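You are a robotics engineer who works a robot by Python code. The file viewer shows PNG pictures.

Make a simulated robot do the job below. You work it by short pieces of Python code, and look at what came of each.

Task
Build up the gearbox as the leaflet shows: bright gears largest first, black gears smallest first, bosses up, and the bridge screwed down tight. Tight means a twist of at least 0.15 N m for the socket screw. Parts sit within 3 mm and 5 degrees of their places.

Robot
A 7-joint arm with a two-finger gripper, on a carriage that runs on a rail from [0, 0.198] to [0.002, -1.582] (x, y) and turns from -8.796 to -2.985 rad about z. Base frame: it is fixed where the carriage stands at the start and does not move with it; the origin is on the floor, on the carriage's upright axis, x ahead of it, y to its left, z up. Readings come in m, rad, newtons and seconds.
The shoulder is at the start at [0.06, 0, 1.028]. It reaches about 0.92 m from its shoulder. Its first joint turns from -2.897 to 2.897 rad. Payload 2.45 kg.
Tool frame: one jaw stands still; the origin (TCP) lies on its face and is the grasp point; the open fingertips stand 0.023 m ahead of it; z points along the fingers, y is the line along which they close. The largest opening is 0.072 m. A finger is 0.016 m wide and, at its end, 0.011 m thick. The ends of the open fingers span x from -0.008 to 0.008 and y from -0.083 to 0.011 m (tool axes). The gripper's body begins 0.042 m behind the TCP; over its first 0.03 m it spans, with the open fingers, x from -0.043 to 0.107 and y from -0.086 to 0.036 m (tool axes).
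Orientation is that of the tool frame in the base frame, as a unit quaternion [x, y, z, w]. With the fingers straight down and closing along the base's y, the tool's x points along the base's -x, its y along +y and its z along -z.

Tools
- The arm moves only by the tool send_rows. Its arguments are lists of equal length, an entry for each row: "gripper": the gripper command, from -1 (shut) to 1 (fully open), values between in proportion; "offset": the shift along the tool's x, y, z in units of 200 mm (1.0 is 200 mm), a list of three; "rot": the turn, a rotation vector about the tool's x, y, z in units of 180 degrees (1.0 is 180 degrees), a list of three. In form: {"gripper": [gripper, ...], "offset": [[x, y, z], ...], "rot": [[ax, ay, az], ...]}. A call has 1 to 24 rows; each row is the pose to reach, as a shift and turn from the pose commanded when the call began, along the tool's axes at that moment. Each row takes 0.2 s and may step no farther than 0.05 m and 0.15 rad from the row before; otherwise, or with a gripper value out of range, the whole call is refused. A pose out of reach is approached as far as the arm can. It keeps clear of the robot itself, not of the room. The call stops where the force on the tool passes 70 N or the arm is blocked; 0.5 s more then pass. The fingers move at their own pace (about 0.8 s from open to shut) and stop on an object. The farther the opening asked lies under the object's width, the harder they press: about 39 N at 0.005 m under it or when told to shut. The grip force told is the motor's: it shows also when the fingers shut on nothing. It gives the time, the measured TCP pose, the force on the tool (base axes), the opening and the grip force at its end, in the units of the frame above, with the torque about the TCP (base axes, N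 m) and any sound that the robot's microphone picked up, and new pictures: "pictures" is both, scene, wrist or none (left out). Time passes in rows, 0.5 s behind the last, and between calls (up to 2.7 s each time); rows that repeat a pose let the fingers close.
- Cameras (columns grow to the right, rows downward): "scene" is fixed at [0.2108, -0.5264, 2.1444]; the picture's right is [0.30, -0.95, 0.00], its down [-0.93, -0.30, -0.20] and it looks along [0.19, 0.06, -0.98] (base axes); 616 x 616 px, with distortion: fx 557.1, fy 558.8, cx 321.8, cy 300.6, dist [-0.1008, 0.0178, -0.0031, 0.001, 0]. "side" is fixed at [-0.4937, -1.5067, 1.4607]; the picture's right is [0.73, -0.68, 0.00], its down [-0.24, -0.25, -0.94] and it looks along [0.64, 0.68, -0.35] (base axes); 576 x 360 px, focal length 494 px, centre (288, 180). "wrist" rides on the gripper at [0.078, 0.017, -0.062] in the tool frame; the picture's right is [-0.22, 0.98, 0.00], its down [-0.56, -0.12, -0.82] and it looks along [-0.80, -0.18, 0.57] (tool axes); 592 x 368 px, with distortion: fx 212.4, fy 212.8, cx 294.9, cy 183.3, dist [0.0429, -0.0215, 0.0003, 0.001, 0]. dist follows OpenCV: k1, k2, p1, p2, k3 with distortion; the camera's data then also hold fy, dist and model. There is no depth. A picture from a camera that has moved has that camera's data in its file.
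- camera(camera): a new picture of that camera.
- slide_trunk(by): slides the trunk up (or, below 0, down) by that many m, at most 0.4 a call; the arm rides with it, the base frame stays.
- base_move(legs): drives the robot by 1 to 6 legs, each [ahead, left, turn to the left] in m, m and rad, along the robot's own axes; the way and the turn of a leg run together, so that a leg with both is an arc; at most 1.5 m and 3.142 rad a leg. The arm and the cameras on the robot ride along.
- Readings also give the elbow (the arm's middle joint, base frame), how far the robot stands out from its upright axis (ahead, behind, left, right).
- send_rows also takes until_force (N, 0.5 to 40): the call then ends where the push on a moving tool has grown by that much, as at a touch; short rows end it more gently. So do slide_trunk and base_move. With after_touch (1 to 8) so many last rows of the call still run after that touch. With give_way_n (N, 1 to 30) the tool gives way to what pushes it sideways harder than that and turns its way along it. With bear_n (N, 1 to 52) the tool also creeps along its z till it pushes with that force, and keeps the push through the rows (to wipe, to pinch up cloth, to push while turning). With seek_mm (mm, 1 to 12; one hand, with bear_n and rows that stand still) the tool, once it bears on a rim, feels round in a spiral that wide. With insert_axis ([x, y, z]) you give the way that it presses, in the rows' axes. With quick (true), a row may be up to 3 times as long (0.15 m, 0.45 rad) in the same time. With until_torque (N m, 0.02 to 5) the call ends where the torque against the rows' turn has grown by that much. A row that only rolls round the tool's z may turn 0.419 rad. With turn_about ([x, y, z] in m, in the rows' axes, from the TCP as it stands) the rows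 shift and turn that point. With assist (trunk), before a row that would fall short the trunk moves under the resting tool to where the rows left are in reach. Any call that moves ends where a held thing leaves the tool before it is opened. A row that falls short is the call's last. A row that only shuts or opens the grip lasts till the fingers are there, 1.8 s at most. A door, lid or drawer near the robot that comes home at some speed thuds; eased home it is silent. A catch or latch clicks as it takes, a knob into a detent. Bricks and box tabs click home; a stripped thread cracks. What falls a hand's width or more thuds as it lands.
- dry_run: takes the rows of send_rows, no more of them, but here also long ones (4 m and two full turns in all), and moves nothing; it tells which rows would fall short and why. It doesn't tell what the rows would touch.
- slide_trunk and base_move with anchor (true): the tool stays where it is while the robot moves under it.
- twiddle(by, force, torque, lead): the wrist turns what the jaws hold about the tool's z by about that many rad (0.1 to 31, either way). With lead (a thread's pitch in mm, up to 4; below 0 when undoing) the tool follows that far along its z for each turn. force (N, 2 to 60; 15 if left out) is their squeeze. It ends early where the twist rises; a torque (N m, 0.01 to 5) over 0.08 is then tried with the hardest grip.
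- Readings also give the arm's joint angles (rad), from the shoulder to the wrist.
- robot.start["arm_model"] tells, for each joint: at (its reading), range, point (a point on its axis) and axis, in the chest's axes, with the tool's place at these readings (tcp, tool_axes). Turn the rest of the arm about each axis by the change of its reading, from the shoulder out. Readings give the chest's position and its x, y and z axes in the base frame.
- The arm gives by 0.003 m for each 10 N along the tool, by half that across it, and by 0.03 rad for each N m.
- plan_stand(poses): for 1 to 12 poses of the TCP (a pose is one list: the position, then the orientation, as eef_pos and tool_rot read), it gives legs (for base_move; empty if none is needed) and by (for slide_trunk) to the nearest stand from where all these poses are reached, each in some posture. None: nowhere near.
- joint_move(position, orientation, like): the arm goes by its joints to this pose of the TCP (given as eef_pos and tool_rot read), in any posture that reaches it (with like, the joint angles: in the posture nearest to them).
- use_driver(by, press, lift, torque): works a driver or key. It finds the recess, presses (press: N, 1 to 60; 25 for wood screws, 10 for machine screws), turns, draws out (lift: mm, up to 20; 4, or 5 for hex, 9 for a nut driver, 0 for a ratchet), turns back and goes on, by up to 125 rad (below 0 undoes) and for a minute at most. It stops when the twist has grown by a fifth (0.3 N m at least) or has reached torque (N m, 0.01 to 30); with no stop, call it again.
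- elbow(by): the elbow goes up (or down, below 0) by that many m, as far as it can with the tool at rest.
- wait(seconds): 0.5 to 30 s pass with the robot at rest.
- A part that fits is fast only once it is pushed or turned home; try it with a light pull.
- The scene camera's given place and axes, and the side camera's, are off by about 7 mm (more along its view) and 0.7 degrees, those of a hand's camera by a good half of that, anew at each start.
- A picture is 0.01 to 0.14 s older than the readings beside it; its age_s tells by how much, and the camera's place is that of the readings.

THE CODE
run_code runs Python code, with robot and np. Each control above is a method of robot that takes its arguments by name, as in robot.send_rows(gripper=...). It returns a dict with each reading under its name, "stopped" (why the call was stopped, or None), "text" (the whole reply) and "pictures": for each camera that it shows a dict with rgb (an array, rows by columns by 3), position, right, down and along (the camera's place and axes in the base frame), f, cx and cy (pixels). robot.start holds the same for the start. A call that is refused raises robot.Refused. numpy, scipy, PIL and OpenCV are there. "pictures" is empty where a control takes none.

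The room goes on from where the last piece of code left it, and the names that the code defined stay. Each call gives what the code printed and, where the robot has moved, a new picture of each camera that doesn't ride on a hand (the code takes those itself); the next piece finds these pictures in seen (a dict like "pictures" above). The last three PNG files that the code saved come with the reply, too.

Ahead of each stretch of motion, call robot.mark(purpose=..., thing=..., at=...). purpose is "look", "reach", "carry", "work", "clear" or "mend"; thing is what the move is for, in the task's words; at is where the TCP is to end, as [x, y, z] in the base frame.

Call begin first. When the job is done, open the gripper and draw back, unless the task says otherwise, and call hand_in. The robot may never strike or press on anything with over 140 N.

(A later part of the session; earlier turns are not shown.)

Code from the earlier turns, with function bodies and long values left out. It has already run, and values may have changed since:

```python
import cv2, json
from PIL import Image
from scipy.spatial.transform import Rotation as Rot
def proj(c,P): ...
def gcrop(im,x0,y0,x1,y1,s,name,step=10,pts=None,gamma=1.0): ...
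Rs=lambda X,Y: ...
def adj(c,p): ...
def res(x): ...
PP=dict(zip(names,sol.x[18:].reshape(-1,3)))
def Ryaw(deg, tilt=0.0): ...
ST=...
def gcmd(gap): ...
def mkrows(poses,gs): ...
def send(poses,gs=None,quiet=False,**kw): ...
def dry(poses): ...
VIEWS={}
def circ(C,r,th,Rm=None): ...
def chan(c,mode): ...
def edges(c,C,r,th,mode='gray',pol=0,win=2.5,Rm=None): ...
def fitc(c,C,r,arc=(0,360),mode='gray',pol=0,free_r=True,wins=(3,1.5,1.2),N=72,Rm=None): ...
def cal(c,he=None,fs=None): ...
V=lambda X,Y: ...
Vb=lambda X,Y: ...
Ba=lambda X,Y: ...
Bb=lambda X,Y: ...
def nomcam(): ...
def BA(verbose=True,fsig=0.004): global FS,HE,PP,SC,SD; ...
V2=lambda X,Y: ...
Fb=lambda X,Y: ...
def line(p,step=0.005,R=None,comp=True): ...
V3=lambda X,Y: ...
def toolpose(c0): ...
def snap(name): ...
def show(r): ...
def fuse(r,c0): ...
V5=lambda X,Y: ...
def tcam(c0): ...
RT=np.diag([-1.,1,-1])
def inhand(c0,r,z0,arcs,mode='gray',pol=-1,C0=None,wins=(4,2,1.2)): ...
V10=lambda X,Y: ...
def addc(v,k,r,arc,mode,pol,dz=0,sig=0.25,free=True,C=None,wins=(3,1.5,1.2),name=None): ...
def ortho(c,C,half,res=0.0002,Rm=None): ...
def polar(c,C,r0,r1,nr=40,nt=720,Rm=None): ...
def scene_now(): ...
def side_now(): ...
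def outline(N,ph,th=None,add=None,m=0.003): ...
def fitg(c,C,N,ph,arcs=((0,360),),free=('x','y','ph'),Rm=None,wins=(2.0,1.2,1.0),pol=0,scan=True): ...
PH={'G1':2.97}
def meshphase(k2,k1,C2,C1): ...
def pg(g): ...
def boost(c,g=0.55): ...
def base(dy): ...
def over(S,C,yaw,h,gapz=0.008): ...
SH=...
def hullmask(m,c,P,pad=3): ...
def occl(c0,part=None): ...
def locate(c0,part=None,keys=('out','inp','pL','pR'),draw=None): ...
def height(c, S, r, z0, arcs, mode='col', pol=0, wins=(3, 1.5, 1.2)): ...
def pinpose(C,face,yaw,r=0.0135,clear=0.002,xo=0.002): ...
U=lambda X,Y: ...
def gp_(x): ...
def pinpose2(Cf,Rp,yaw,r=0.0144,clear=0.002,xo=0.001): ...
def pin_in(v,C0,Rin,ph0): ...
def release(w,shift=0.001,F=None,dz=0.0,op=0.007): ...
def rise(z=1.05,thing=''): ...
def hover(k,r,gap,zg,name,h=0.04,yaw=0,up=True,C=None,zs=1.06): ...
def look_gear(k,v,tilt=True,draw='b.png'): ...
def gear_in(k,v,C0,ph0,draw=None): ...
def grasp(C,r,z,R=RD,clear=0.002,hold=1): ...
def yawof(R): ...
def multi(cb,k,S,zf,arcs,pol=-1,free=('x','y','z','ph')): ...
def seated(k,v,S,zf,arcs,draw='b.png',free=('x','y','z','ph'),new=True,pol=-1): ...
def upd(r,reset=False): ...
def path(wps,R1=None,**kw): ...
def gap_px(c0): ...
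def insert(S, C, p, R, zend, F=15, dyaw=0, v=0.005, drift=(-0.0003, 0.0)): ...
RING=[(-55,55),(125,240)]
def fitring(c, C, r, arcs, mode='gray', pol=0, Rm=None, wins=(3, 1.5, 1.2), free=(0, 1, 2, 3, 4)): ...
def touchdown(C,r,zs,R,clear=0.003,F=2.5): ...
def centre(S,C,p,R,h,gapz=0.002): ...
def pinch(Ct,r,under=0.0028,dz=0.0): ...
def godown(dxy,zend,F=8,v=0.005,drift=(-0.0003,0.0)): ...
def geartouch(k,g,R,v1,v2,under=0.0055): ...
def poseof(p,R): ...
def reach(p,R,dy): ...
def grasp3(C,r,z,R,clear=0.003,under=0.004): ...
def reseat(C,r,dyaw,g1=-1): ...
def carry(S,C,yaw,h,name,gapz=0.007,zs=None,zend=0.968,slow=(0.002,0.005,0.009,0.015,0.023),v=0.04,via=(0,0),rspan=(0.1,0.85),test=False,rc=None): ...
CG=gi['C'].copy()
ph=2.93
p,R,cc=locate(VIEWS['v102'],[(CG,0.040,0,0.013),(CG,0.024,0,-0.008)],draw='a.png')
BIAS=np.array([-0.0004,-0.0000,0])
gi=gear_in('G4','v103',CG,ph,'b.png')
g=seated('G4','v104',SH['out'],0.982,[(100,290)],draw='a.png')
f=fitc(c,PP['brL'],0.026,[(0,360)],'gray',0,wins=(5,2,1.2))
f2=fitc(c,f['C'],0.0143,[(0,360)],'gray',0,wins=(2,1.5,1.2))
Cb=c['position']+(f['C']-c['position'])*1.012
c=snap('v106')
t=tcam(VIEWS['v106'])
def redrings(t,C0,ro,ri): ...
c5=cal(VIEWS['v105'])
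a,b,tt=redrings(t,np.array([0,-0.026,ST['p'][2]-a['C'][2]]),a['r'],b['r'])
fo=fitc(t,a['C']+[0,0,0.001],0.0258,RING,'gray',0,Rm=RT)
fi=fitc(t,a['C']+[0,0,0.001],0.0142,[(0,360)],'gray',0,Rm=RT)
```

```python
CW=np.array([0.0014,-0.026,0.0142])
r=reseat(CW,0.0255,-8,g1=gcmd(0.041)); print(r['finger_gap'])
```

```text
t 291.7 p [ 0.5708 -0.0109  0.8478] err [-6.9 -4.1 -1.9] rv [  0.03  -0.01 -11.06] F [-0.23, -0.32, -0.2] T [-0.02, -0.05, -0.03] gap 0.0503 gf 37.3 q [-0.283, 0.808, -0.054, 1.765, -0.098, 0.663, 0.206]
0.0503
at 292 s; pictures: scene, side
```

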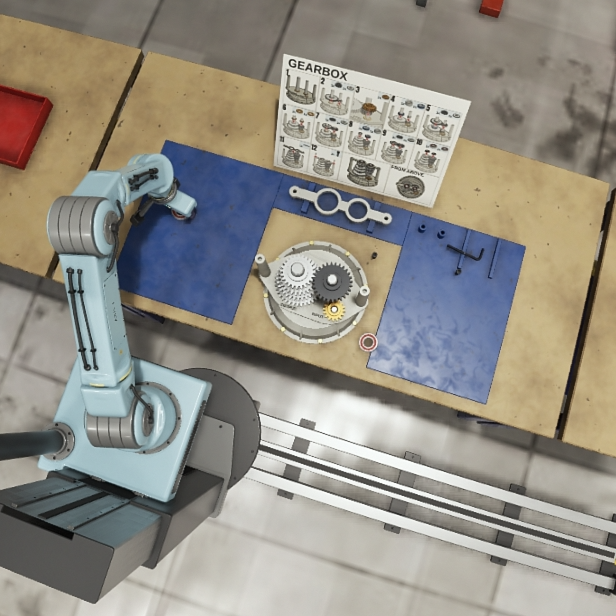

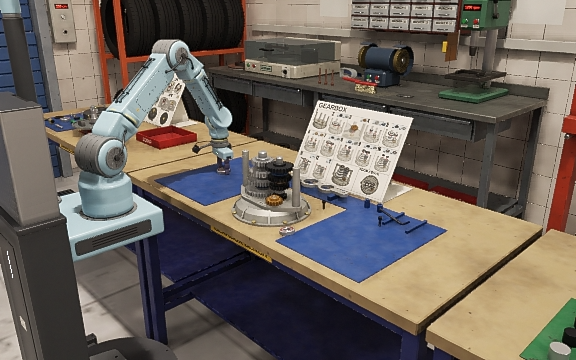

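```python
r=reseat(CW,0.0252,-7.8,g1=gcmd(0.040)); print(r['finger_gap'])
c=snap('v107'); t=tcam(VIEWS['v107'])
a,b,tt=redrings(t,np.array([0,-0.0255,0.012]),0.0218,0.0177); print(a['C'],a['r'],a['rms'],b['C'],b['r'],b['rms'])
Cr=t['position']+(a['C']-t['position'])*0.0218/a['r']; print(Cr)
gcrop(boost(c,0.7)['rgb'],150,50,340,200,7,'b.png',pts=list(a['fit'])+list(b['fit']))
```

```text
t 293.7 p [ 0.5737 -0.0134  0.8487] err [-5.7 -5.1 -1. ] rv [  0.07  -0.04 -18.99] F [-0.36, -0.34, 0.29] T [0.0, -0.04, 0.0] gap 0.0512 gf 39.0 q [-0.3, 0.812, -0.089, 1.759, -0.052, 0.668, 0.3]
0.0512
[-0.0009 -0.0257  0.012 ] 0.021759840889044306 0.07255492318144885 [-0.0008 -0.0257  0.012 ] 0.017702512409079715 0.18478734799143615
[-0.001  -0.0258  0.0121]
at 294 s; pictures: scene, side, b.png
```

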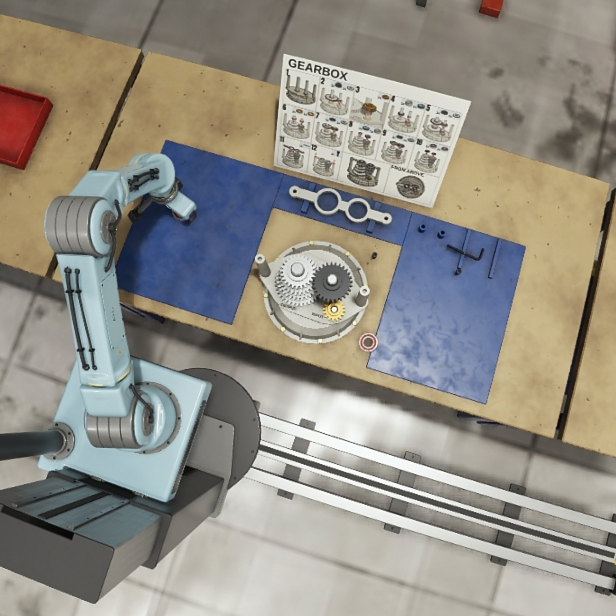

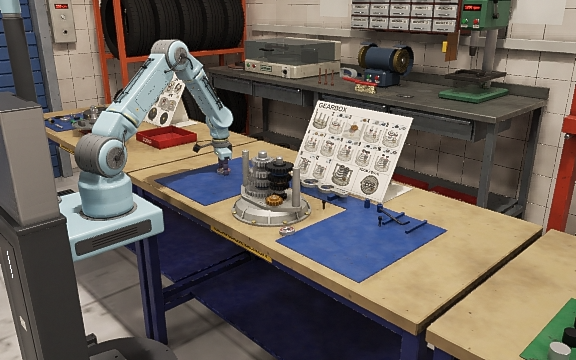

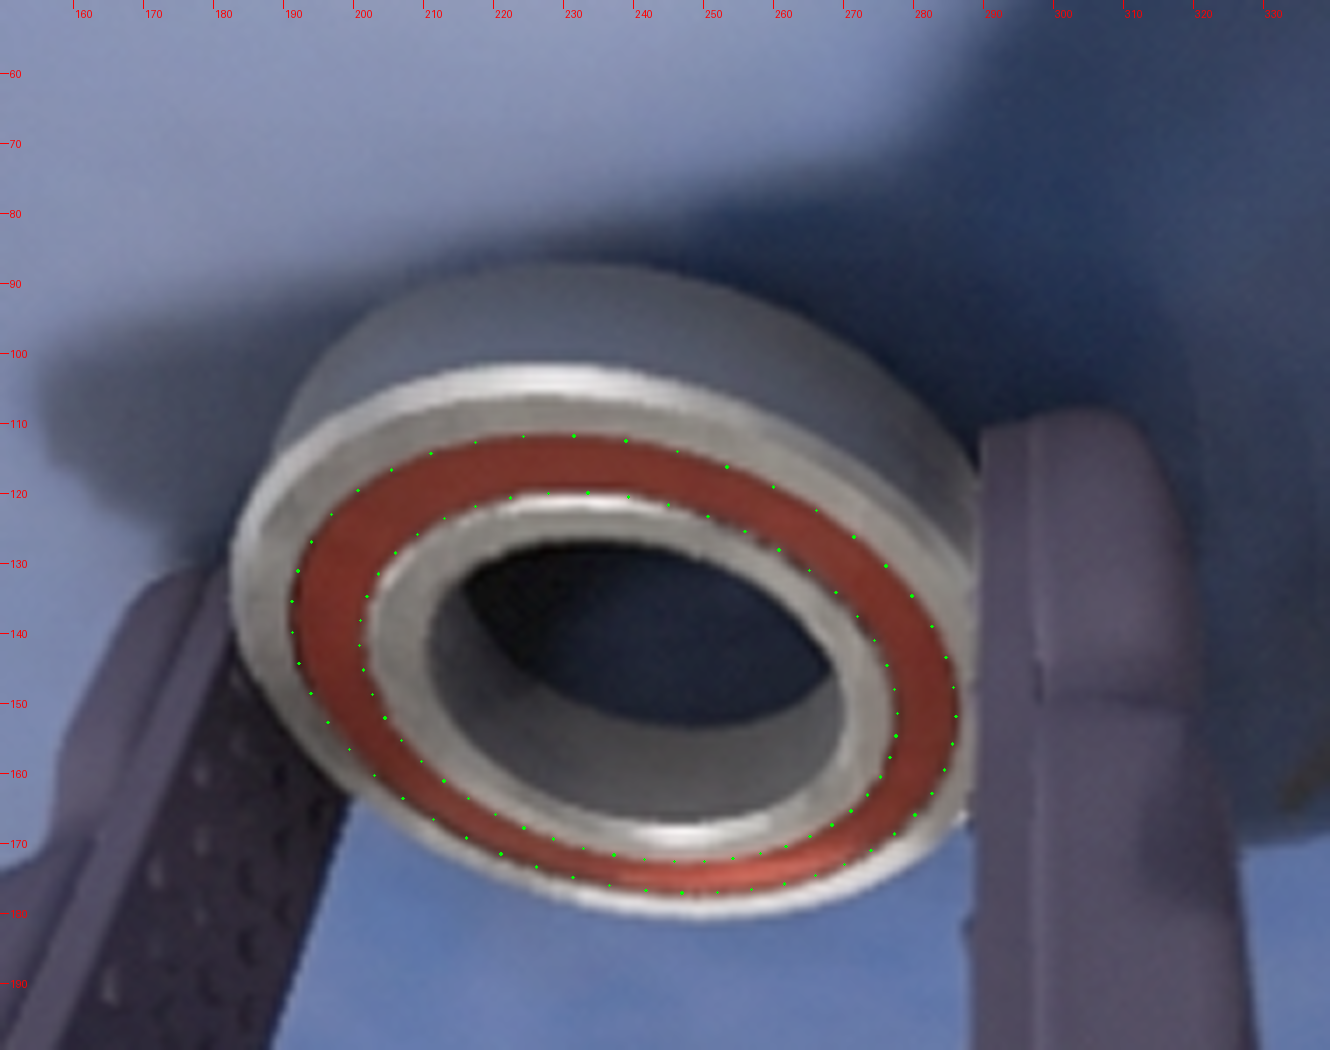

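```python
r=reseat(Cr,0.0252,10.7,g1=gcmd(0.040)); print(r['finger_gap'])
c=snap('v108'); t=tcam(VIEWS['v108'])
a,b,tt=redrings(t,np.array([0,-0.0255,0.012]),0.0218,0.0177); print(a['C'],a['r'],a['rms'],b['C'],b['r'],b['rms'])
Cr=t['position']+(a['C']-t['position'])*0.02175/a['r']; print(Cr)
CW=Cr.copy()
ST['ep']=np.array([-0.0075,-0.0035,0.0005])
r=carry(SH['out']+BIAS,CW,-5,0.012,'large bearing',gapz=0.006,zend=1.013,v=0.042); assert not r['stopped']
c=snap('v109'); t=tcam(VIEWS['v109'])
a,b,tt=redrings(t,CW,0.0218,0.0177); print(a['C'],a['r'],a['rms'],b['C'],b['r'],b['rms'])
p,R,cc=locate(VIEWS['v109'],[(CW,0.027,0,0.012)],draw='a.png'); print(p+R@CW-SH['out'])
```

```text
t 295.9 p [ 0.571  -0.0144  0.8491] err [-4.5 -6.1 -0.6] rv [ 0.    0.01 -8.27] F [-0.03, -0.31, 0.09] T [-0.01, -0.01, -0.02] gap 0.0507 gf 38.6 q [-0.269, 0.805, -0.042, 1.77, -0.113, 0.661, 0.166]
0.0507
[ 0.002  -0.0249  0.012 ] 0.021489197114675458 0.16266747238667767 [ 0.0021 -0.0248  0.012 ] 0.017528465547856188 0.19247559776983192
[ 0.0012 -0.0254  0.0129]
21 rows; every row is in reach
t 300.4 p [ 0.4714 -0.3581  1.0391] err [-10.6  -3.1   2.2] rv [ 0.08  0.04 -5.01] F [1.0, 0.5, -1.6] T [0.04, 0.0, 0.01] gap 0.0507 gf 39.0 q [0.37, 0.389, -0.157, 1.852, -0.208, 1.063, -0.763]
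[ 0.0011 -0.0254  0.0129] 0.021755413376635974 0.09175589966636413 [ 0.0013 -0.0253  0.0129] 0.01773343837534018 0.17706435645313812
locate: shift mm [ 0.54 -0.3   0.33] rot [ 0.08  0.05 -0.04] [('inp', 55), ('inp', 30), ('pL', 57), ('pR', 90)] med px 0.15
[-0.003   0.0001  0.02  ]
at 300 s; pictures: scene, side, a.png
```

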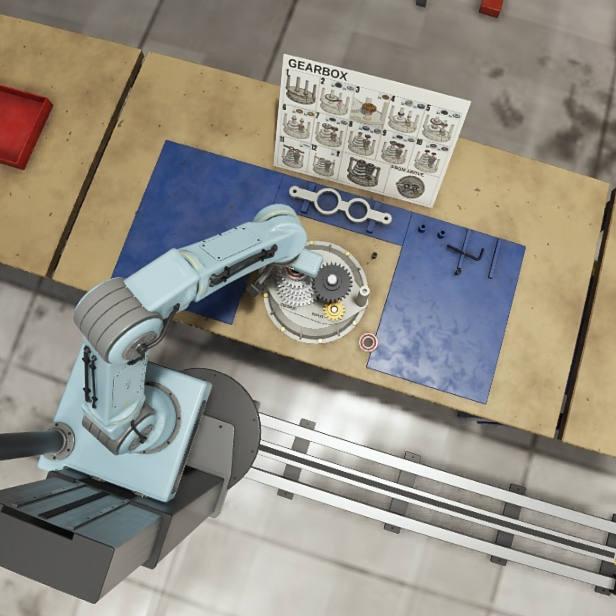

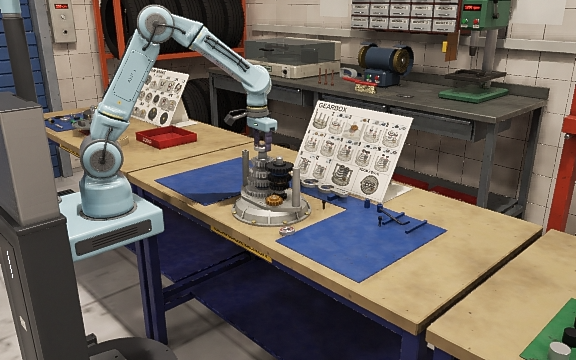

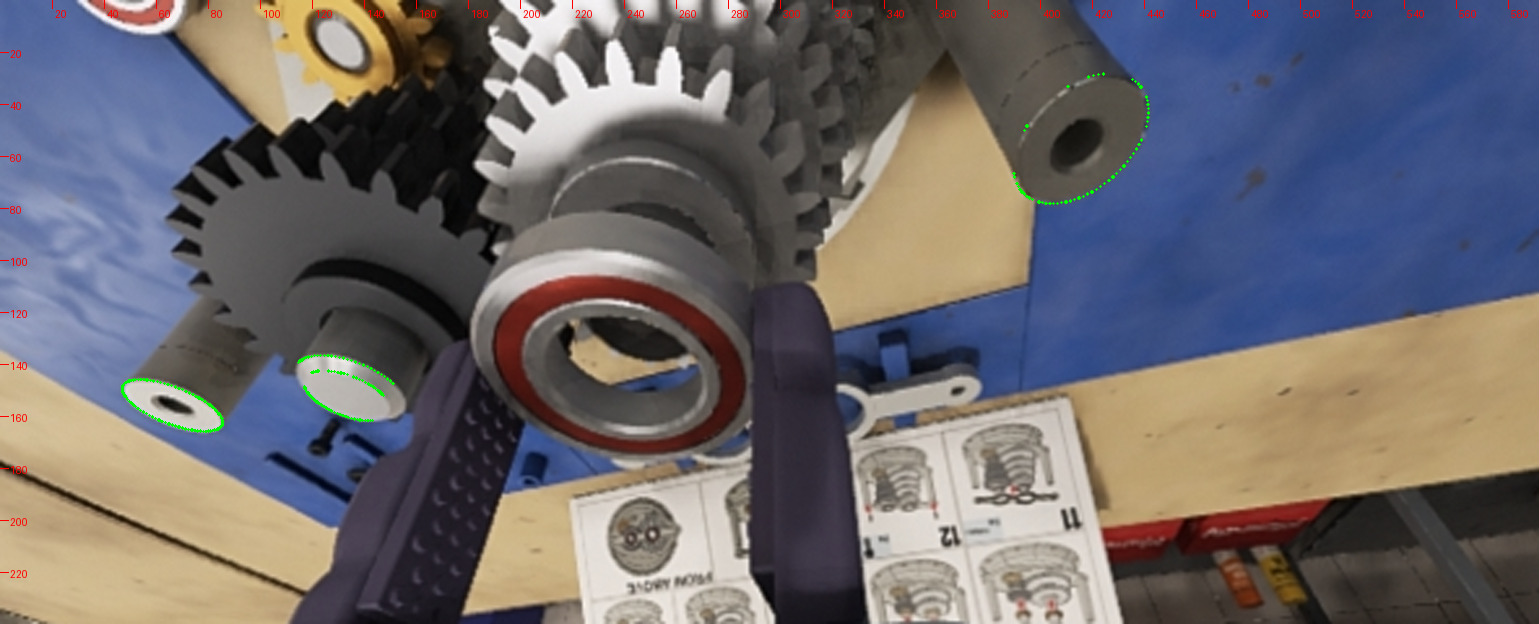

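```python
CW=np.array([0.0009,-0.0256,0.0133])
r=centre(SH['out'],CW,p,R,0.012,gapz=0.002)
c=snap('v110'); p,R,cc=locate(VIEWS['v110'],[(CW,0.027,0,0.012)]); print(p+R@CW-SH['out'])
ST['ep']=p-ST['cp']
r=insert(SH['out'],CW,p,R,1.0125,F=12,drift=(-0.0005,0))
c=snap('v111'); print(ST['p']+ST['R']@CW)
gcrop(boost(c,0.7)['rgb'],120,0,400,200,5,'a.png')
```

```text
t 301.4 p [ 0.4748 -0.3592  1.0325] err [-9.5 -4.4  1.2] rv [ 0.13  0.07 -5.06] F [0.4, 0.3, -1.0] T [0.04, -0.02, 0.0] gap 0.0507 gf 38.7 q [0.37, 0.405, -0.155, 1.848, -0.201, 1.051, -0.757]
locate: shift mm [0.39 0.15 0.34] rot [ 0.06  0.19 -0.03] [('inp', 78), ('inp', 34), ('pL', 80), ('pR', 90)] med px 0.15
[ 0.0005 -0.0008  0.013 ]
correction [-0.8857  0.7781]
t 302.8 p [ 0.4733 -0.3583  1.0146] err [-10.   -4.2   3.7] rv [ 0.06  0.08 -5.1 ] F [0.1, 0.4, 4.5] T [-0.05, 0.0, 0.0] gap 0.0507 gf 39.1 q [0.372, 0.426, -0.154, 1.88, -0.178, 0.983, -0.74]
[ 0.4701 -0.3837  1.0013]
at 303 s; pictures: scene, side, a.png
```

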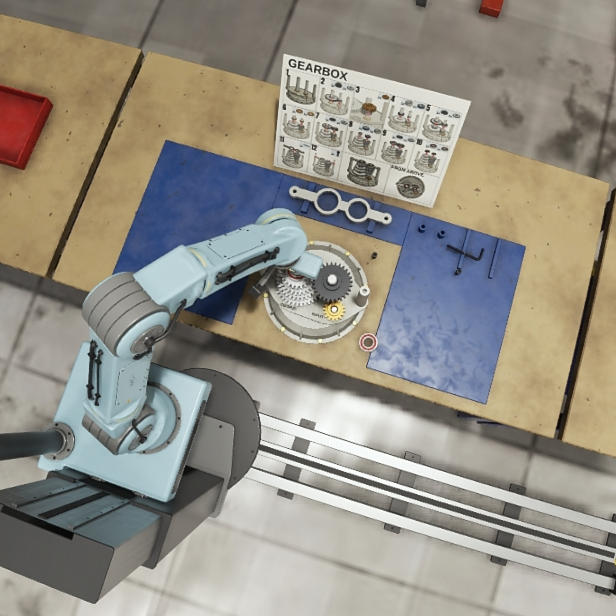

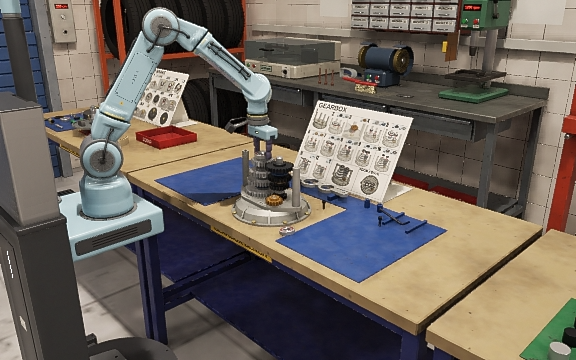

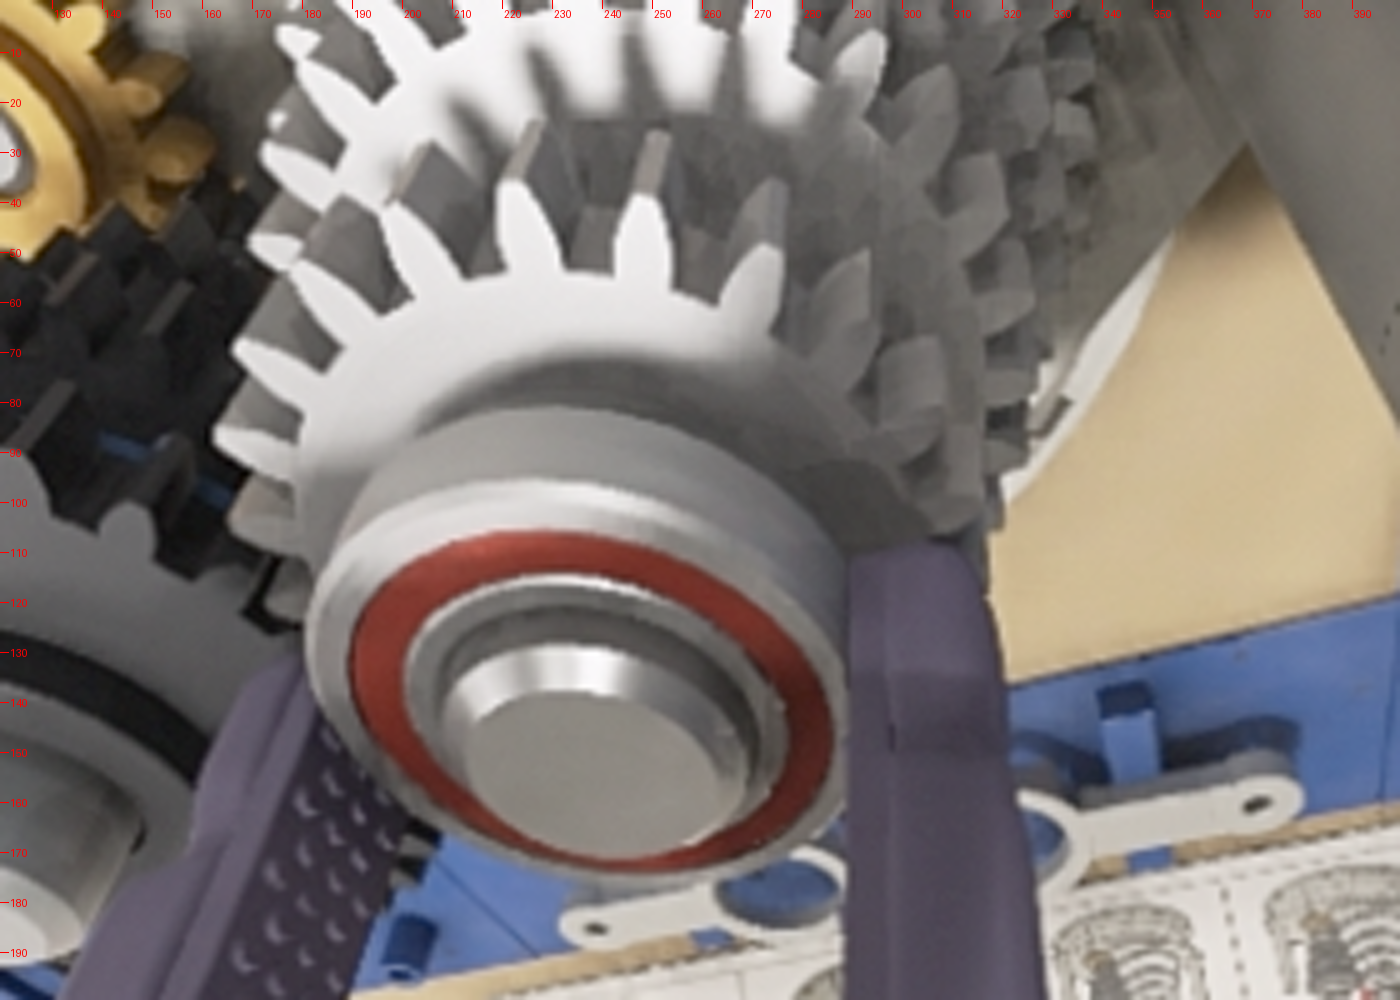

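```python
robot.mark(purpose='clear',thing='large bearing',at=[float(x) for x in ST['p']])
r=release(0.052,shift=0.0016,dz=0.0015)
c=snap('v112'); a,b,tt=redrings(c,np.array([*SH['out'][:2],1.001]),0.02175,0.0177); print(a['C'],a['r'])
outs=[]
for v in ('v58','v59','v60'):
    c=cal(VIEWS[v]); C0=np.array([0.390,-0.580,0.8335])
    a,b,tt=redrings(c,C0,0.0188,0.0147)
    fr=fitring(tt,a['C'],0.0188,[(0,360)],'gray',wins=(3,2,1.2)); print(v,a['C'],a['r'],'|',fr['C'],fr['tilt'],fr['rms'])
    u=proj(c,C0)[0]; outs.append(np.array(gcrop(c['rgb'],u[0]-45,u[1]-40,u[0]+45,u[1]+30,6,None,pts=fr['fit']))[:410,:530])
Image.fromarray(np.hstack(outs)).save('a.png')
sd=side_now(); u=proj(sd,ST['p'])[0]; gcrop(sd['rgb'],u[0]-60,u[1]-80,u[0]+60,u[1]+100,6,'b.png')
sc=scene_now(); Image.fromarray(ortho(sc,np.array([0.41,-0.54,0.835]),0.12,0.0003)).save('c.png')
```

```text
t 303.9 p [ 0.4737 -0.3551  1.0131] err [-9.8 -2.6  0.6] rv [ 0.03  0.03 -5.07] F [-0.2, -0.2, 0.3] T [0.01, 0.01, 0.02] gap 0.0587 gf 0.1 q [0.367, 0.426, -0.152, 1.885, -0.175, 0.977, -0.735]
[ 0.4704 -0.3832  1.001 ] 0.021956678745040835
v58 [ 0.3908 -0.5821  0.8335] 0.018175648033916535 | [ 0.395  -0.5845  0.8307] [-4.7692  0.0061] 0.16687264428391124
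v59 [ 0.3911 -0.5813  0.8335] 0.018143623427402295 | [ 0.3969 -0.5857  0.8312] [-5.7856 -0.7312] 0.1451902364318194
v60 [ 0.3907 -0.5811  0.8335] 0.017808087987529093 | [ 0.3956 -0.5845  0.8319] [-6.0146 -0.0325] 0.12985518506881844
at 304 s; pictures: scene, side, a.png, b.png, c.png
```

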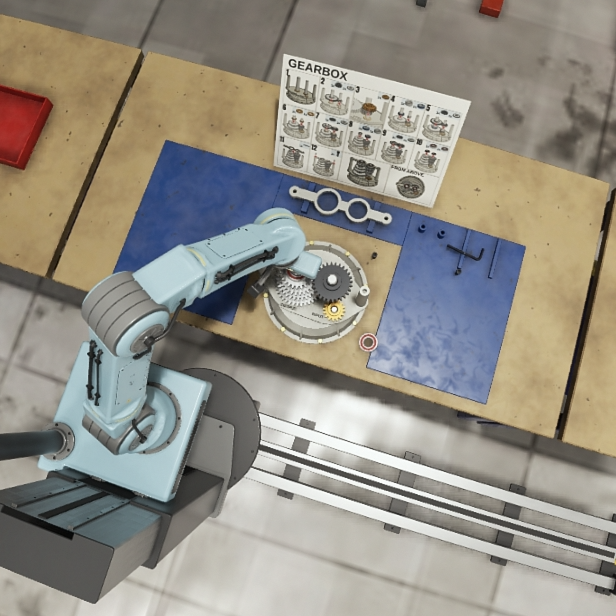

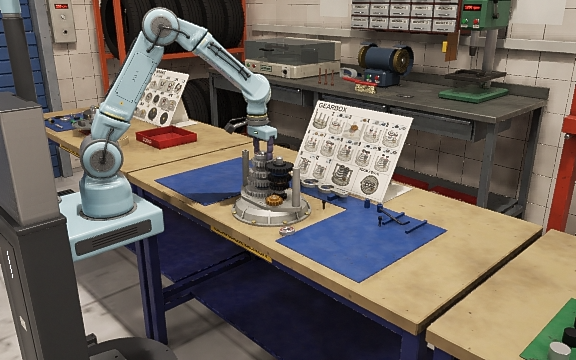

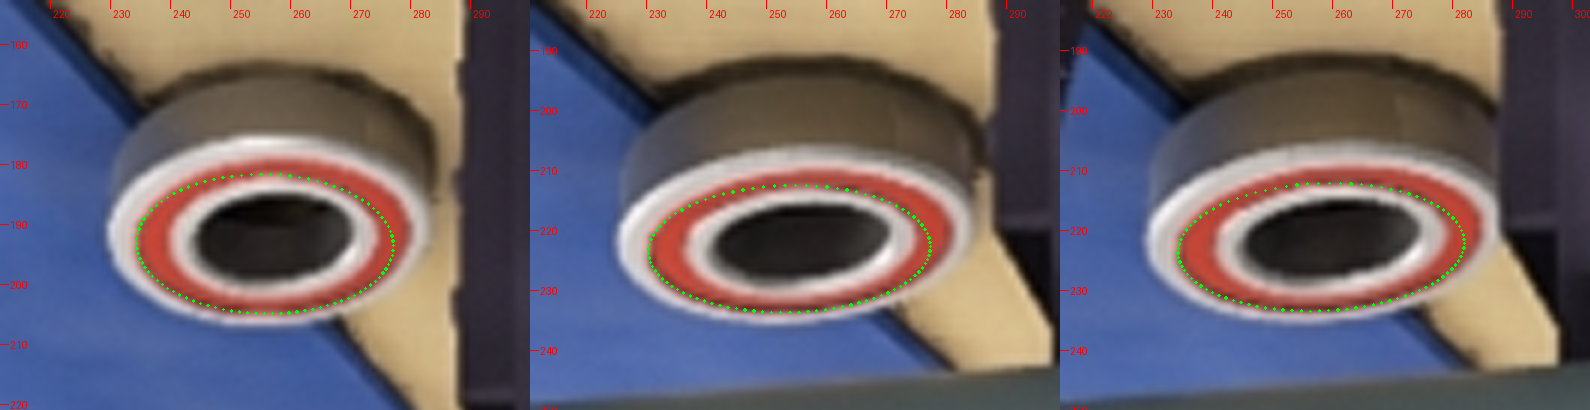

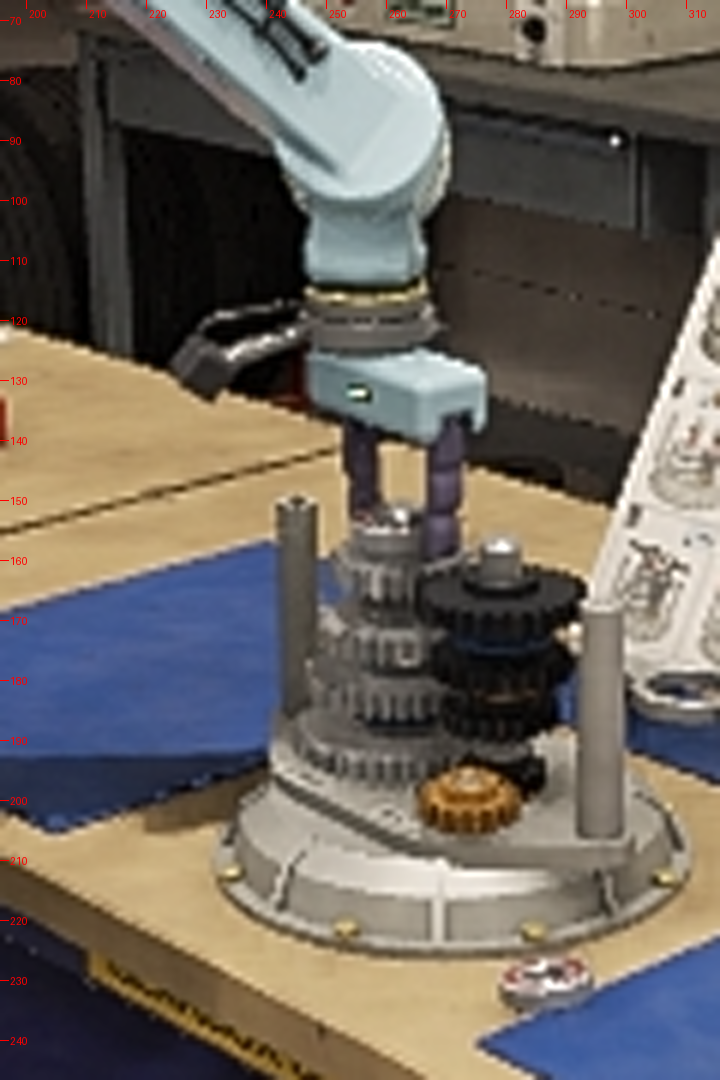

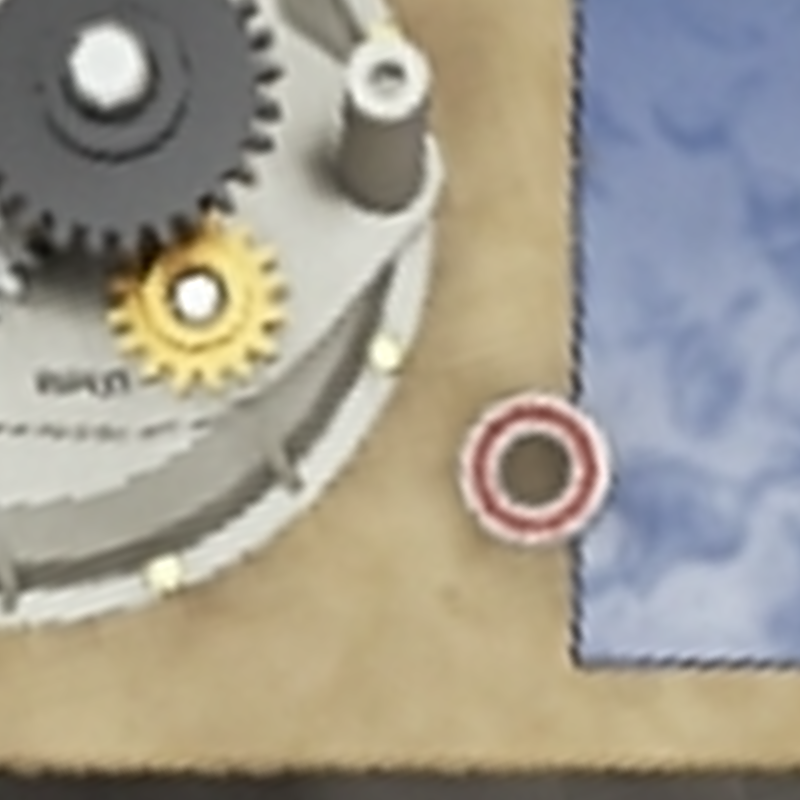

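```python
outs=[]
for v in ('v58','v59','v60'):
    c=cal(VIEWS[v]); C0=np.array([0.390,-0.580,0.8335]); M=Rot.from_euler('x',-10,degrees=True).as_matrix()
    a,b,tt=redrings(c,C0,0.0188,0.0147)
    best=None
    for pol in (1,-1):
        fr=fitring(tt,C0,0.0188,[(0,360)],'gray',pol=pol,Rm=M,wins=(3,2,1.2)); print(v,pol,fr['C'],fr['tilt']+[-10,0],round(fr['rms'],2))
        if best is None or np.linalg.norm(fr['C']-C0)<np.linalg.norm(best['C']-C0): best=fr
    u=proj(c,C0)[0]; outs.append(np.array(gcrop(c['rgb'],u[0]-45,u[1]-40,u[0]+45,u[1]+30,6,None,pts=best['fit']))[:410,:530])
Image.fromarray(np.hstack(outs)).save('a.png')
def handpts():
    P=[[x,y,z] for x in np.linspace(-0.043,0.043,8) for y in np.linspace(-0.086,0.036,12) for z in (-0.042,-0.06,-0.075)]
    th=np.linspace(0,2*np.pi,24,endpoint=False)
    for z,rr in ((-0.08,0.042),(-0.10,0.042),(-0.12,0.042),(-0.14,0.046),(-0.16,0.055),(-0.18,0.06)): P+=[[rr*np.cos(a),rr*np.sin(a),z] for a in th]
    P+=[[x,y,z] for x in (0.06,0.08,0.107) for y in (-0.005,0.017,0.036) for z in (-0.045,-0.09)]
    return np.array(P)
HP=handpts()
OBS=dict(pR=(0.4714,-0.5349,0.011,0.99),pL=(0.4712,-0.2977,0.011,0.99),pin=(0.431,-0.4813,0.027,0.893),B4=(0.4715,-0.4619,0.045,0.989),G1=(0.4715,-0.3837,0.06,0.92),inp=(0.4715,-0.4619,0.023,1.007),out=(0.4715,-0.3837,0.026,1.007))
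def clearance(p,R):
    W=p+HP@R.T; o={}
    for k,(x,y,rr,zt) in OBS.items():
        dh=np.maximum(np.hypot(W[:,0]-x,W[:,1]-y)-rr,0); dz=np.maximum(W[:,2]-zt,0); o[k]=round(float(np.hypot(dh,dz).min()),3)
    return o
for yw in (0,20,40,-20):
    R=Rot.from_euler('x',-10,degrees=True).as_matrix()@Ryaw(yw); p=np.array([0.390,-0.580,0.8335])+R@np.array([0,0.026,-0.013]); print(yw,p,clearance(p,R))
```

```text
v58 1 [ 0.4248 -0.6007  0.8086] [-8.4454 -1.4674] 0.07
v58 -1 [ 0.3884 -0.5794  0.8344] [-8.8423  0.4629] 0.07
v59 1 [ 0.4242 -0.5998  0.8166] [-8.4386 -1.0687] 0.09
v59 -1 [ 0.3884 -0.5794  0.8347] [-8.843   0.0608] 0.07
v60 1 [ 0.4241 -0.5988  0.8165] [-8.3117 -0.9276] 0.09
v60 -1 [ 0.3887 -0.5796  0.8345] [-9.2292 -0.0254] 0.07
0 [ 0.39   -0.5521  0.8418] {'pR': 0.02, 'pL': 0.169, 'pin': 0.001, 'B4': 0.005, 'G1': 0.066, 'inp': 0.02, 'out': 0.074}
20 [ 0.3811 -0.5537  0.8421] {'pR': 0.028, 'pL': 0.173, 'pin': 0.0, 'B4': 0.012, 'G1': 0.066, 'inp': 0.027, 'out': 0.081}
40 [ 0.3733 -0.5581  0.8428] {'pR': 0.028, 'pL': 0.18, 'pin': 0.017, 'B4': 0.021, 'G1': 0.079, 'inp': 0.036, 'out': 0.088}
-20 [ 0.3989 -0.5537  0.8421] {'pR': 0.01, 'pL': 0.167, 'pin': 0.007, 'B4': 0.003, 'G1': 0.069, 'inp': 0.013, 'out': 0.072}
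at 304 s; pictures: a.png
```

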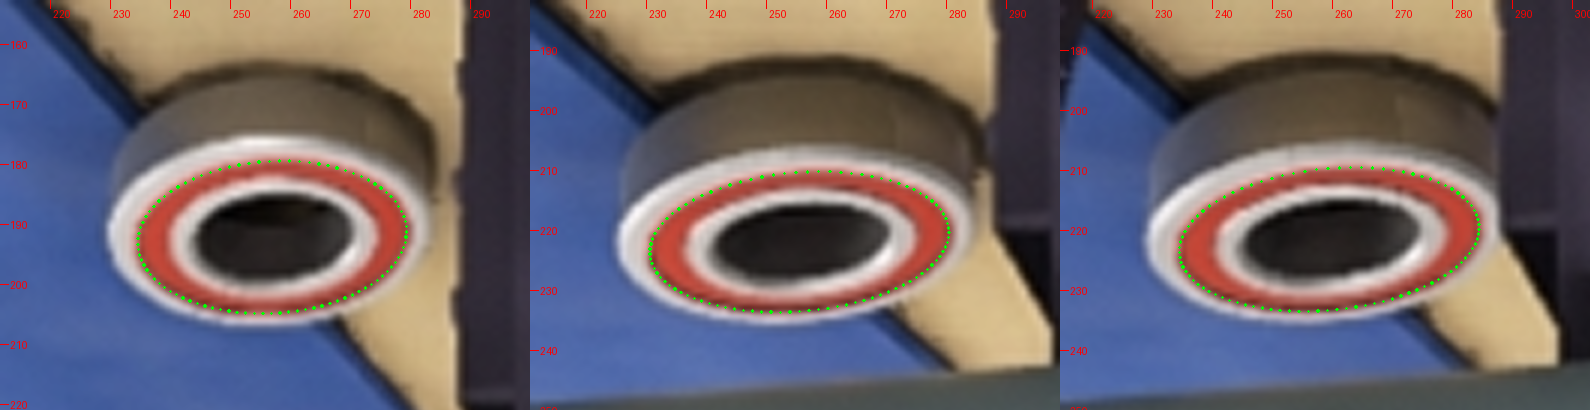

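```python
CB=np.array([0.3893,-0.5799,0.834]); MT=Rot.from_euler('x',-8.9,degrees=True).as_matrix()
for yw in (40,50,60,70,80):
    R=MT@Ryaw(yw); p=CB+R@np.array([0,0.026,-0.013]); print(yw,p,clearance(p,R),min(clearance(p-0.035*R[:,2],R).values()))
R=MT@Ryaw(55); p=CB+R@np.array([0,0.027,-0.013])
for dy in (-0.25,-0.3,-0.33): print(dy,reach(p,R,dy))
print(reach([0.617,-0.739,0.865],Ryaw(0),-0.3),reach([0.694,-0.417,0.87],Ryaw(90),-0.3),reach([0.694,-0.417,0.87],Ryaw(-90),-0.3))
```

```text
40 [ 0.3726 -0.5582  0.8438] {'pR': 0.029, 'pL': 0.184, 'pin': 0.019, 'B4': 0.024, 'G1': 0.08, 'inp': 0.039, 'out': 0.092} 0.026
50 [ 0.3694 -0.5614  0.8443] {'pR': 0.023, 'pL': 0.188, 'pin': 0.025, 'B4': 0.028, 'G1': 0.09, 'inp': 0.043, 'out': 0.097} 0.019
60 [ 0.3668 -0.565   0.8448] {'pR': 0.015, 'pL': 0.193, 'pin': 0.028, 'B4': 0.033, 'G1': 0.096, 'inp': 0.048, 'out': 0.101} 0.01
70 [ 0.3649 -0.5691  0.8455] {'pR': 0.005, 'pL': 0.197, 'pin': 0.028, 'B4': 0.036, 'G1': 0.097, 'inp': 0.051, 'out': 0.105} 0.002
80 [ 0.3637 -0.5734  0.8461] {'pR': 0.005, 'pL': 0.201, 'pin': 0.025, 'B4': 0.03, 'G1': 0.091, 'inp': 0.052, 'out': 0.11} 0.005
-0.25 every row is in reach
-0.3 every row is in reach
-0.33 every row is in reach
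every row is in reach every row is in reach every row is in reach
at 304 s; pictures: scene, side
```

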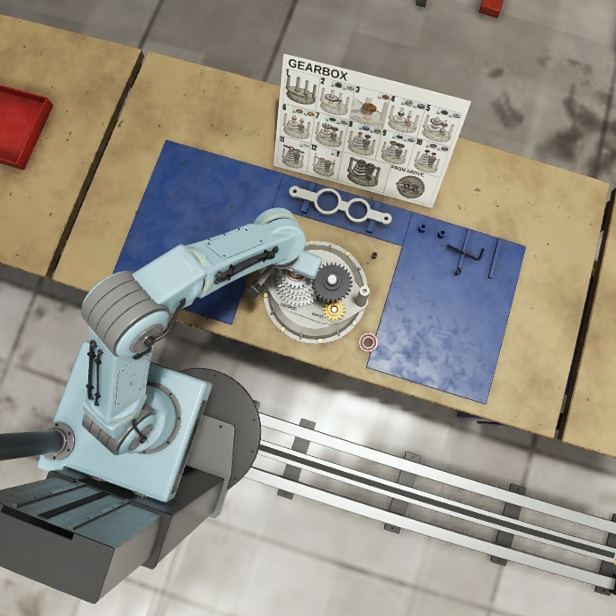

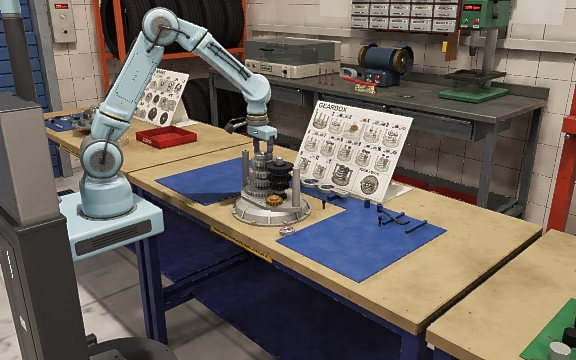

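```python
HP=np.vstack([handpts(),[[x,y,z] for x in(-0.008,0.008) for y in (0.011,-0.075) for z in (0.023,0,-0.02)]])
R=MT@Ryaw(45); pg_=CB+R@np.array([0,0.027,-0.0135]); hv=pg_+np.array([-0.002,0,0.033])
rise(1.05,'large bearing')
robot.mark(purpose='reach',thing='small bearing',at=[float(x) for x in pg_])
base(-0.30)
ST['ep']=ST['p']-ST['cp']
ps=path([[hv[0]-0.008,hv[1]-0.015,1.03],hv],R,rc=0.07,rspan=(0,0.6),vend=0.012)
cl=[min(clearance(q+ST['ep'],Rq).values()) for q,Rq in ps]; print(cl); assert min(cl)>0.018
d=dry(ps); assert 'every row' in d['text']
r=send(ps,gcmd(0.060))
c=snap('v113'); a,b,tt=redrings(c,CB,0.0188,0.0147)
fr=fitring(tt,CB,0.0188,[(0,360)],'gray',pol=-1,Rm=MT,wins=(4,2,1.2)); print(fr['C'],fr['tilt'],fr['rms'])
fo=fitc(c,fr['C']-MT[:,2]*0.0012,0.0226,[(0,360)],'gray',0,Rm=MT,wins=(2,1.2)); print(fo['C'],fo['r'])
gcrop(c['rgb'],150,10,340,170,7,'b.png',pts=list(fr['fit'])+list(fo['fit']))
Image.fromarray(cv2.resize(c['rgb'],None,fx=2,fy=2)).save('a.png')
```

```text
t 304.9 p [ 0.4732 -0.3552  1.0492] err [-10.1  -3.8   0.9] rv [ 0.03  0.01 -5.07] F [-0.4, 0.6, -0.5] T [0.02, -0.01, 0.01] gap 0.0587 gf 0.1 q [0.36, 0.377, -0.157, 1.836, -0.223, 1.093, -0.756]
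t 307.2 p [ 0.4762 -0.6558  1.0488] err [-9.8 -3.7  1.4] rv [ 0.04  0.01 -4.69] F [0.1, 0.5, 0.0] T [-0.01, 0.02, -0.01] gap 0.0587 gf 0.1 q [0.361, 0.379, -0.157, 1.836, -0.223, 1.093, -0.757]
[0.0018, -0.4418, 1.0295] [1.0, 0.0052, 0.0]
[0.102, 0.093, 0.082, 0.078, 0.08, 0.085, 0.079, 0.062, 0.046, 0.038, 0.034, 0.03, 0.028, 0.027, 0.027]
15 rows; every row is in reach
t 310.7 p [ 0.3706 -0.5591  0.8752] err [-7.4 -3.8 -0.8] rv [-8.34  3.47 44.77] F [-0.6, 0.5, -0.2] T [0.01, 0.04, -0.04] gap 0.0597 gf 0.0 q [0.136, 0.506, -0.182, 2.466, -0.456, 0.168, -0.703]
[ 0.3892 -0.5794  0.8356] [-0.5591  0.168 ] 0.07746115680165408
[ 0.3895 -0.5794  0.8344] 0.02279781515055928
at 311 s; pictures: scene, side, b.png, a.png
```

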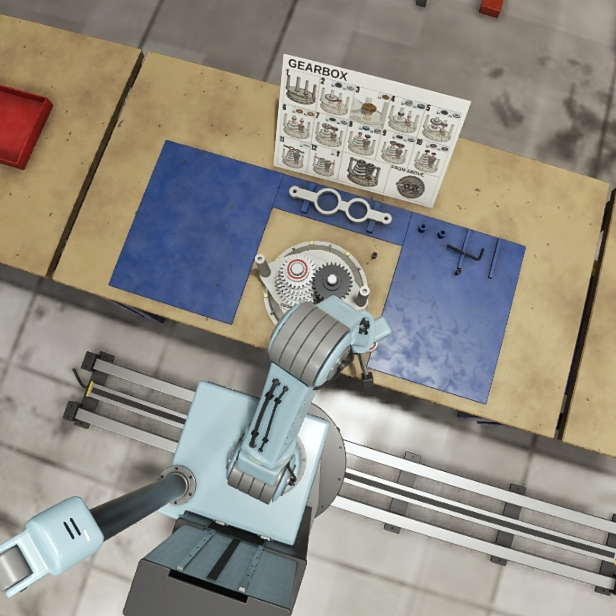

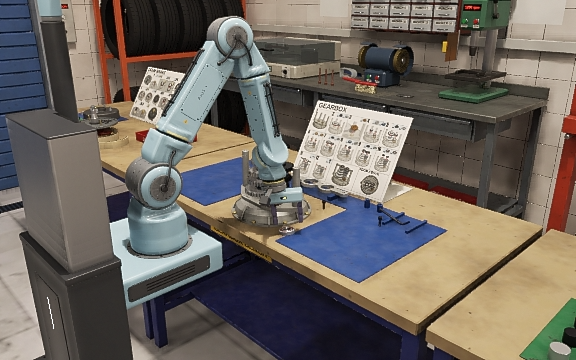

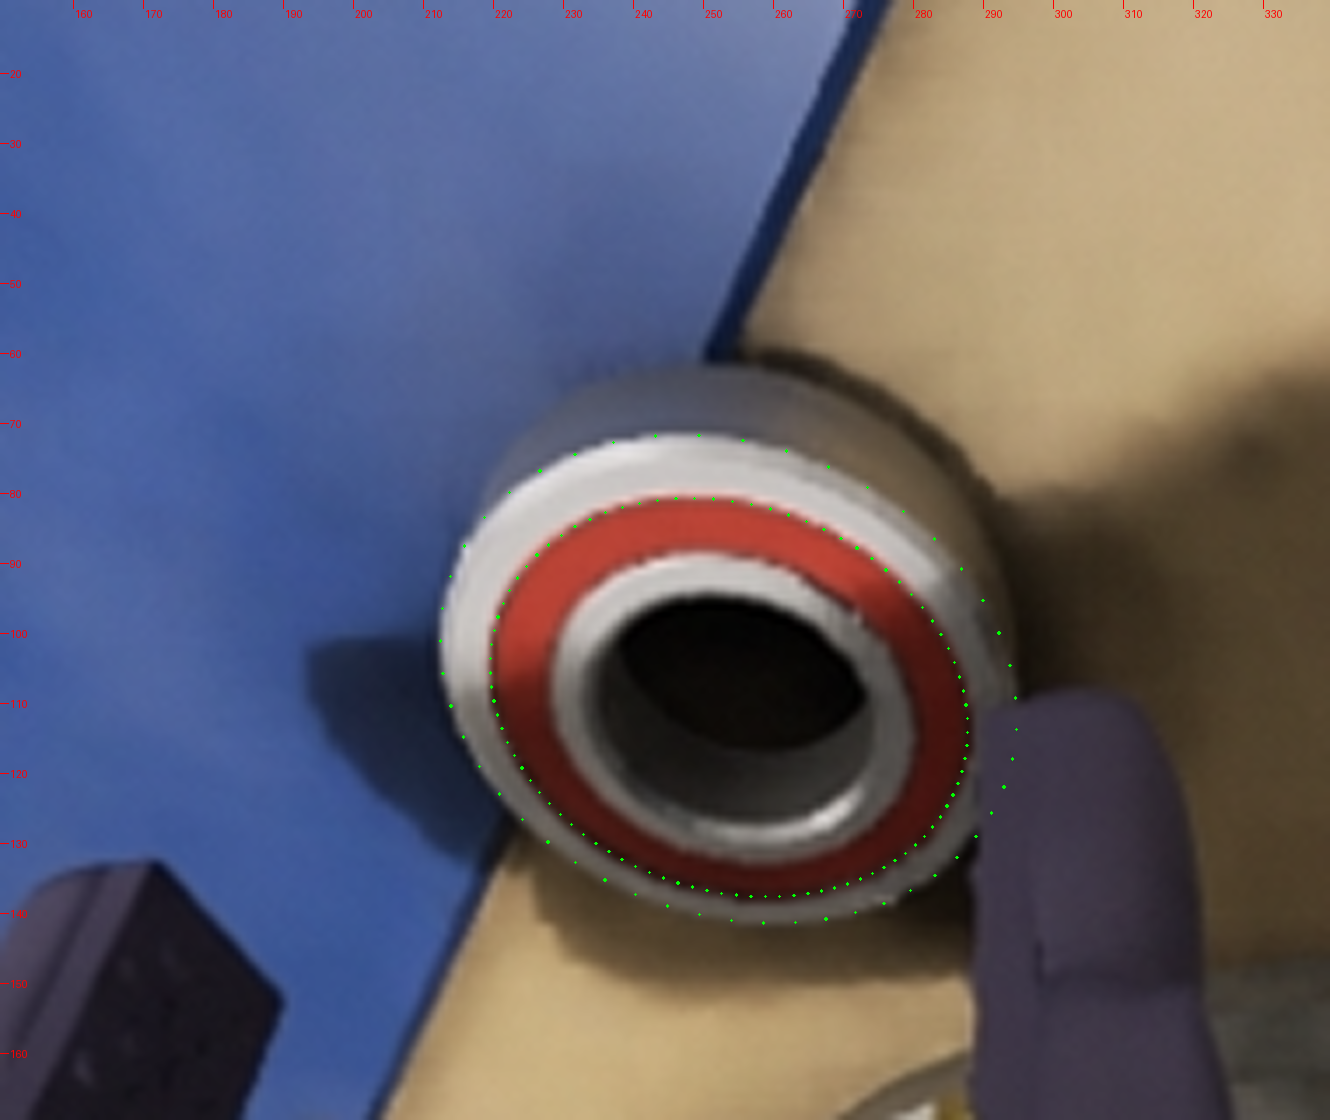

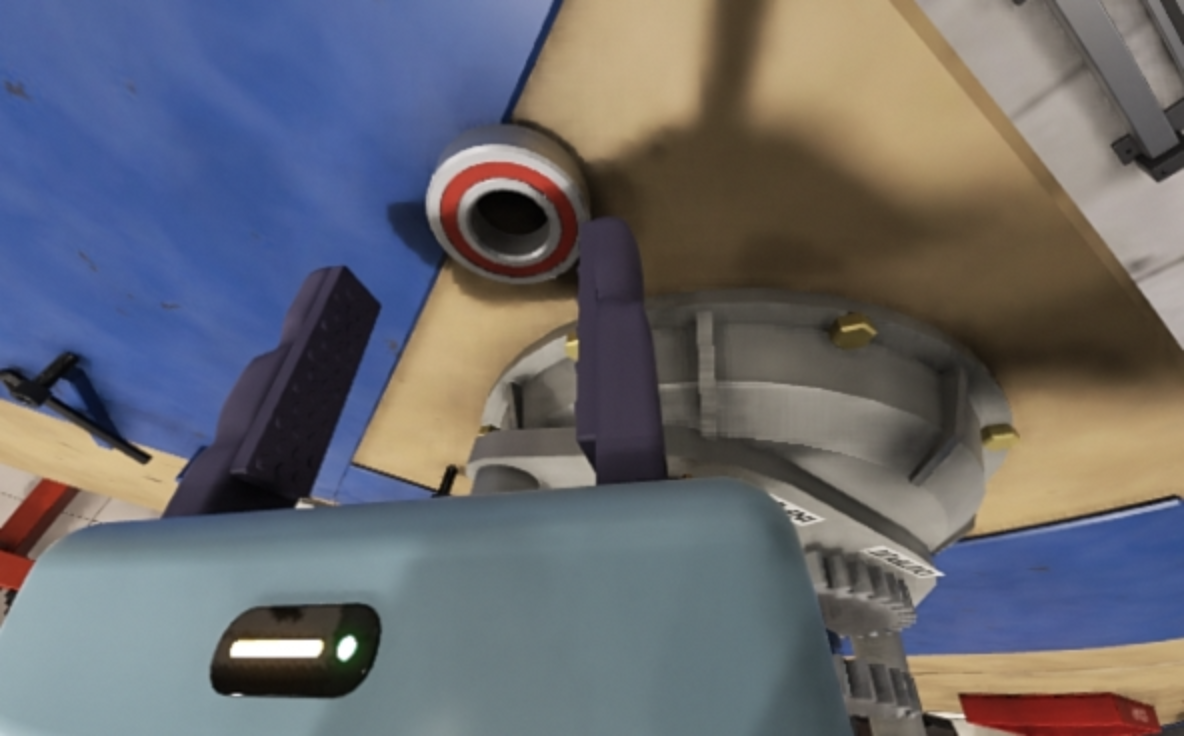

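```python
CB=fr['C']+np.array([0.0002,-0.0001,-0.0004]); MT=Rot.from_euler('x',-9.3,degrees=True).as_matrix(); R=MT@Ryaw(45); rb=0.0227
ST['ep']=ST['p']-ST['cp']
p=CB+R@np.array([0,rb+0.003,-0.0143])
ps=path([p-0.016*R[:,2],p],R,rc=0.008,acc=0.005,vend=0.004,v=0.012,rspan=(0,0.6))
p2=(ps[-1][0]-R[:,1]*0.0028,ps[-1][1]); print([min(clearance(q+ST['ep'],Rq).values()) for q,Rq in ps])
d=dry(ps+[p2]); assert 'every row' in d['text']
r=send(ps+[p2]*5,[ST['g']]*len(ps)+[gcmd(2*rb+0.0065)]*2+[gcmd(2*rb-0.008)]*3)
c=snap('v114'); t=tcam(VIEWS['v114']); a,b,tt=redrings(t,np.array([0,-0.0227,0.0143]),0.0188,0.0147); print(a['C'],a['r'],b['C'],b['r'])
fr=fitring(tt,a['C'],0.0188,[(0,360)],'gray',pol=-1,Rm=RT,wins=(3,2,1.2)); print(fr['C'],fr['tilt'],fr['rms'])
gcrop(boost(c,0.7)['rgb'],150,50,340,200,7,'b.png',pts=list(fr['fit']))
```

```text
[0.025, 0.023, 0.022, 0.023, 0.022]
6 rows; every row is in reach
t 313.4 p [ 0.3735 -0.5615  0.8468] err [-7.1 -4.1 -0.6] rv [-8.74  3.53 44.98] F [0.04, 0.01, 0.27] T [-0.01, -0.06, 0.0] gap 0.0449 gf 38.1 q [0.094, 0.6, -0.234, 2.463, -0.443, 0.056, -0.654]
[ 0.001  -0.0224  0.0143] 0.018575825907749585 [ 0.0009 -0.0223  0.0143] 0.014622321151520632
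[ 0.0004 -0.0227  0.015 ] [-0.0048  0.5296] 0.0771711419716066
at 313 s; pictures: scene, side, b.png
```

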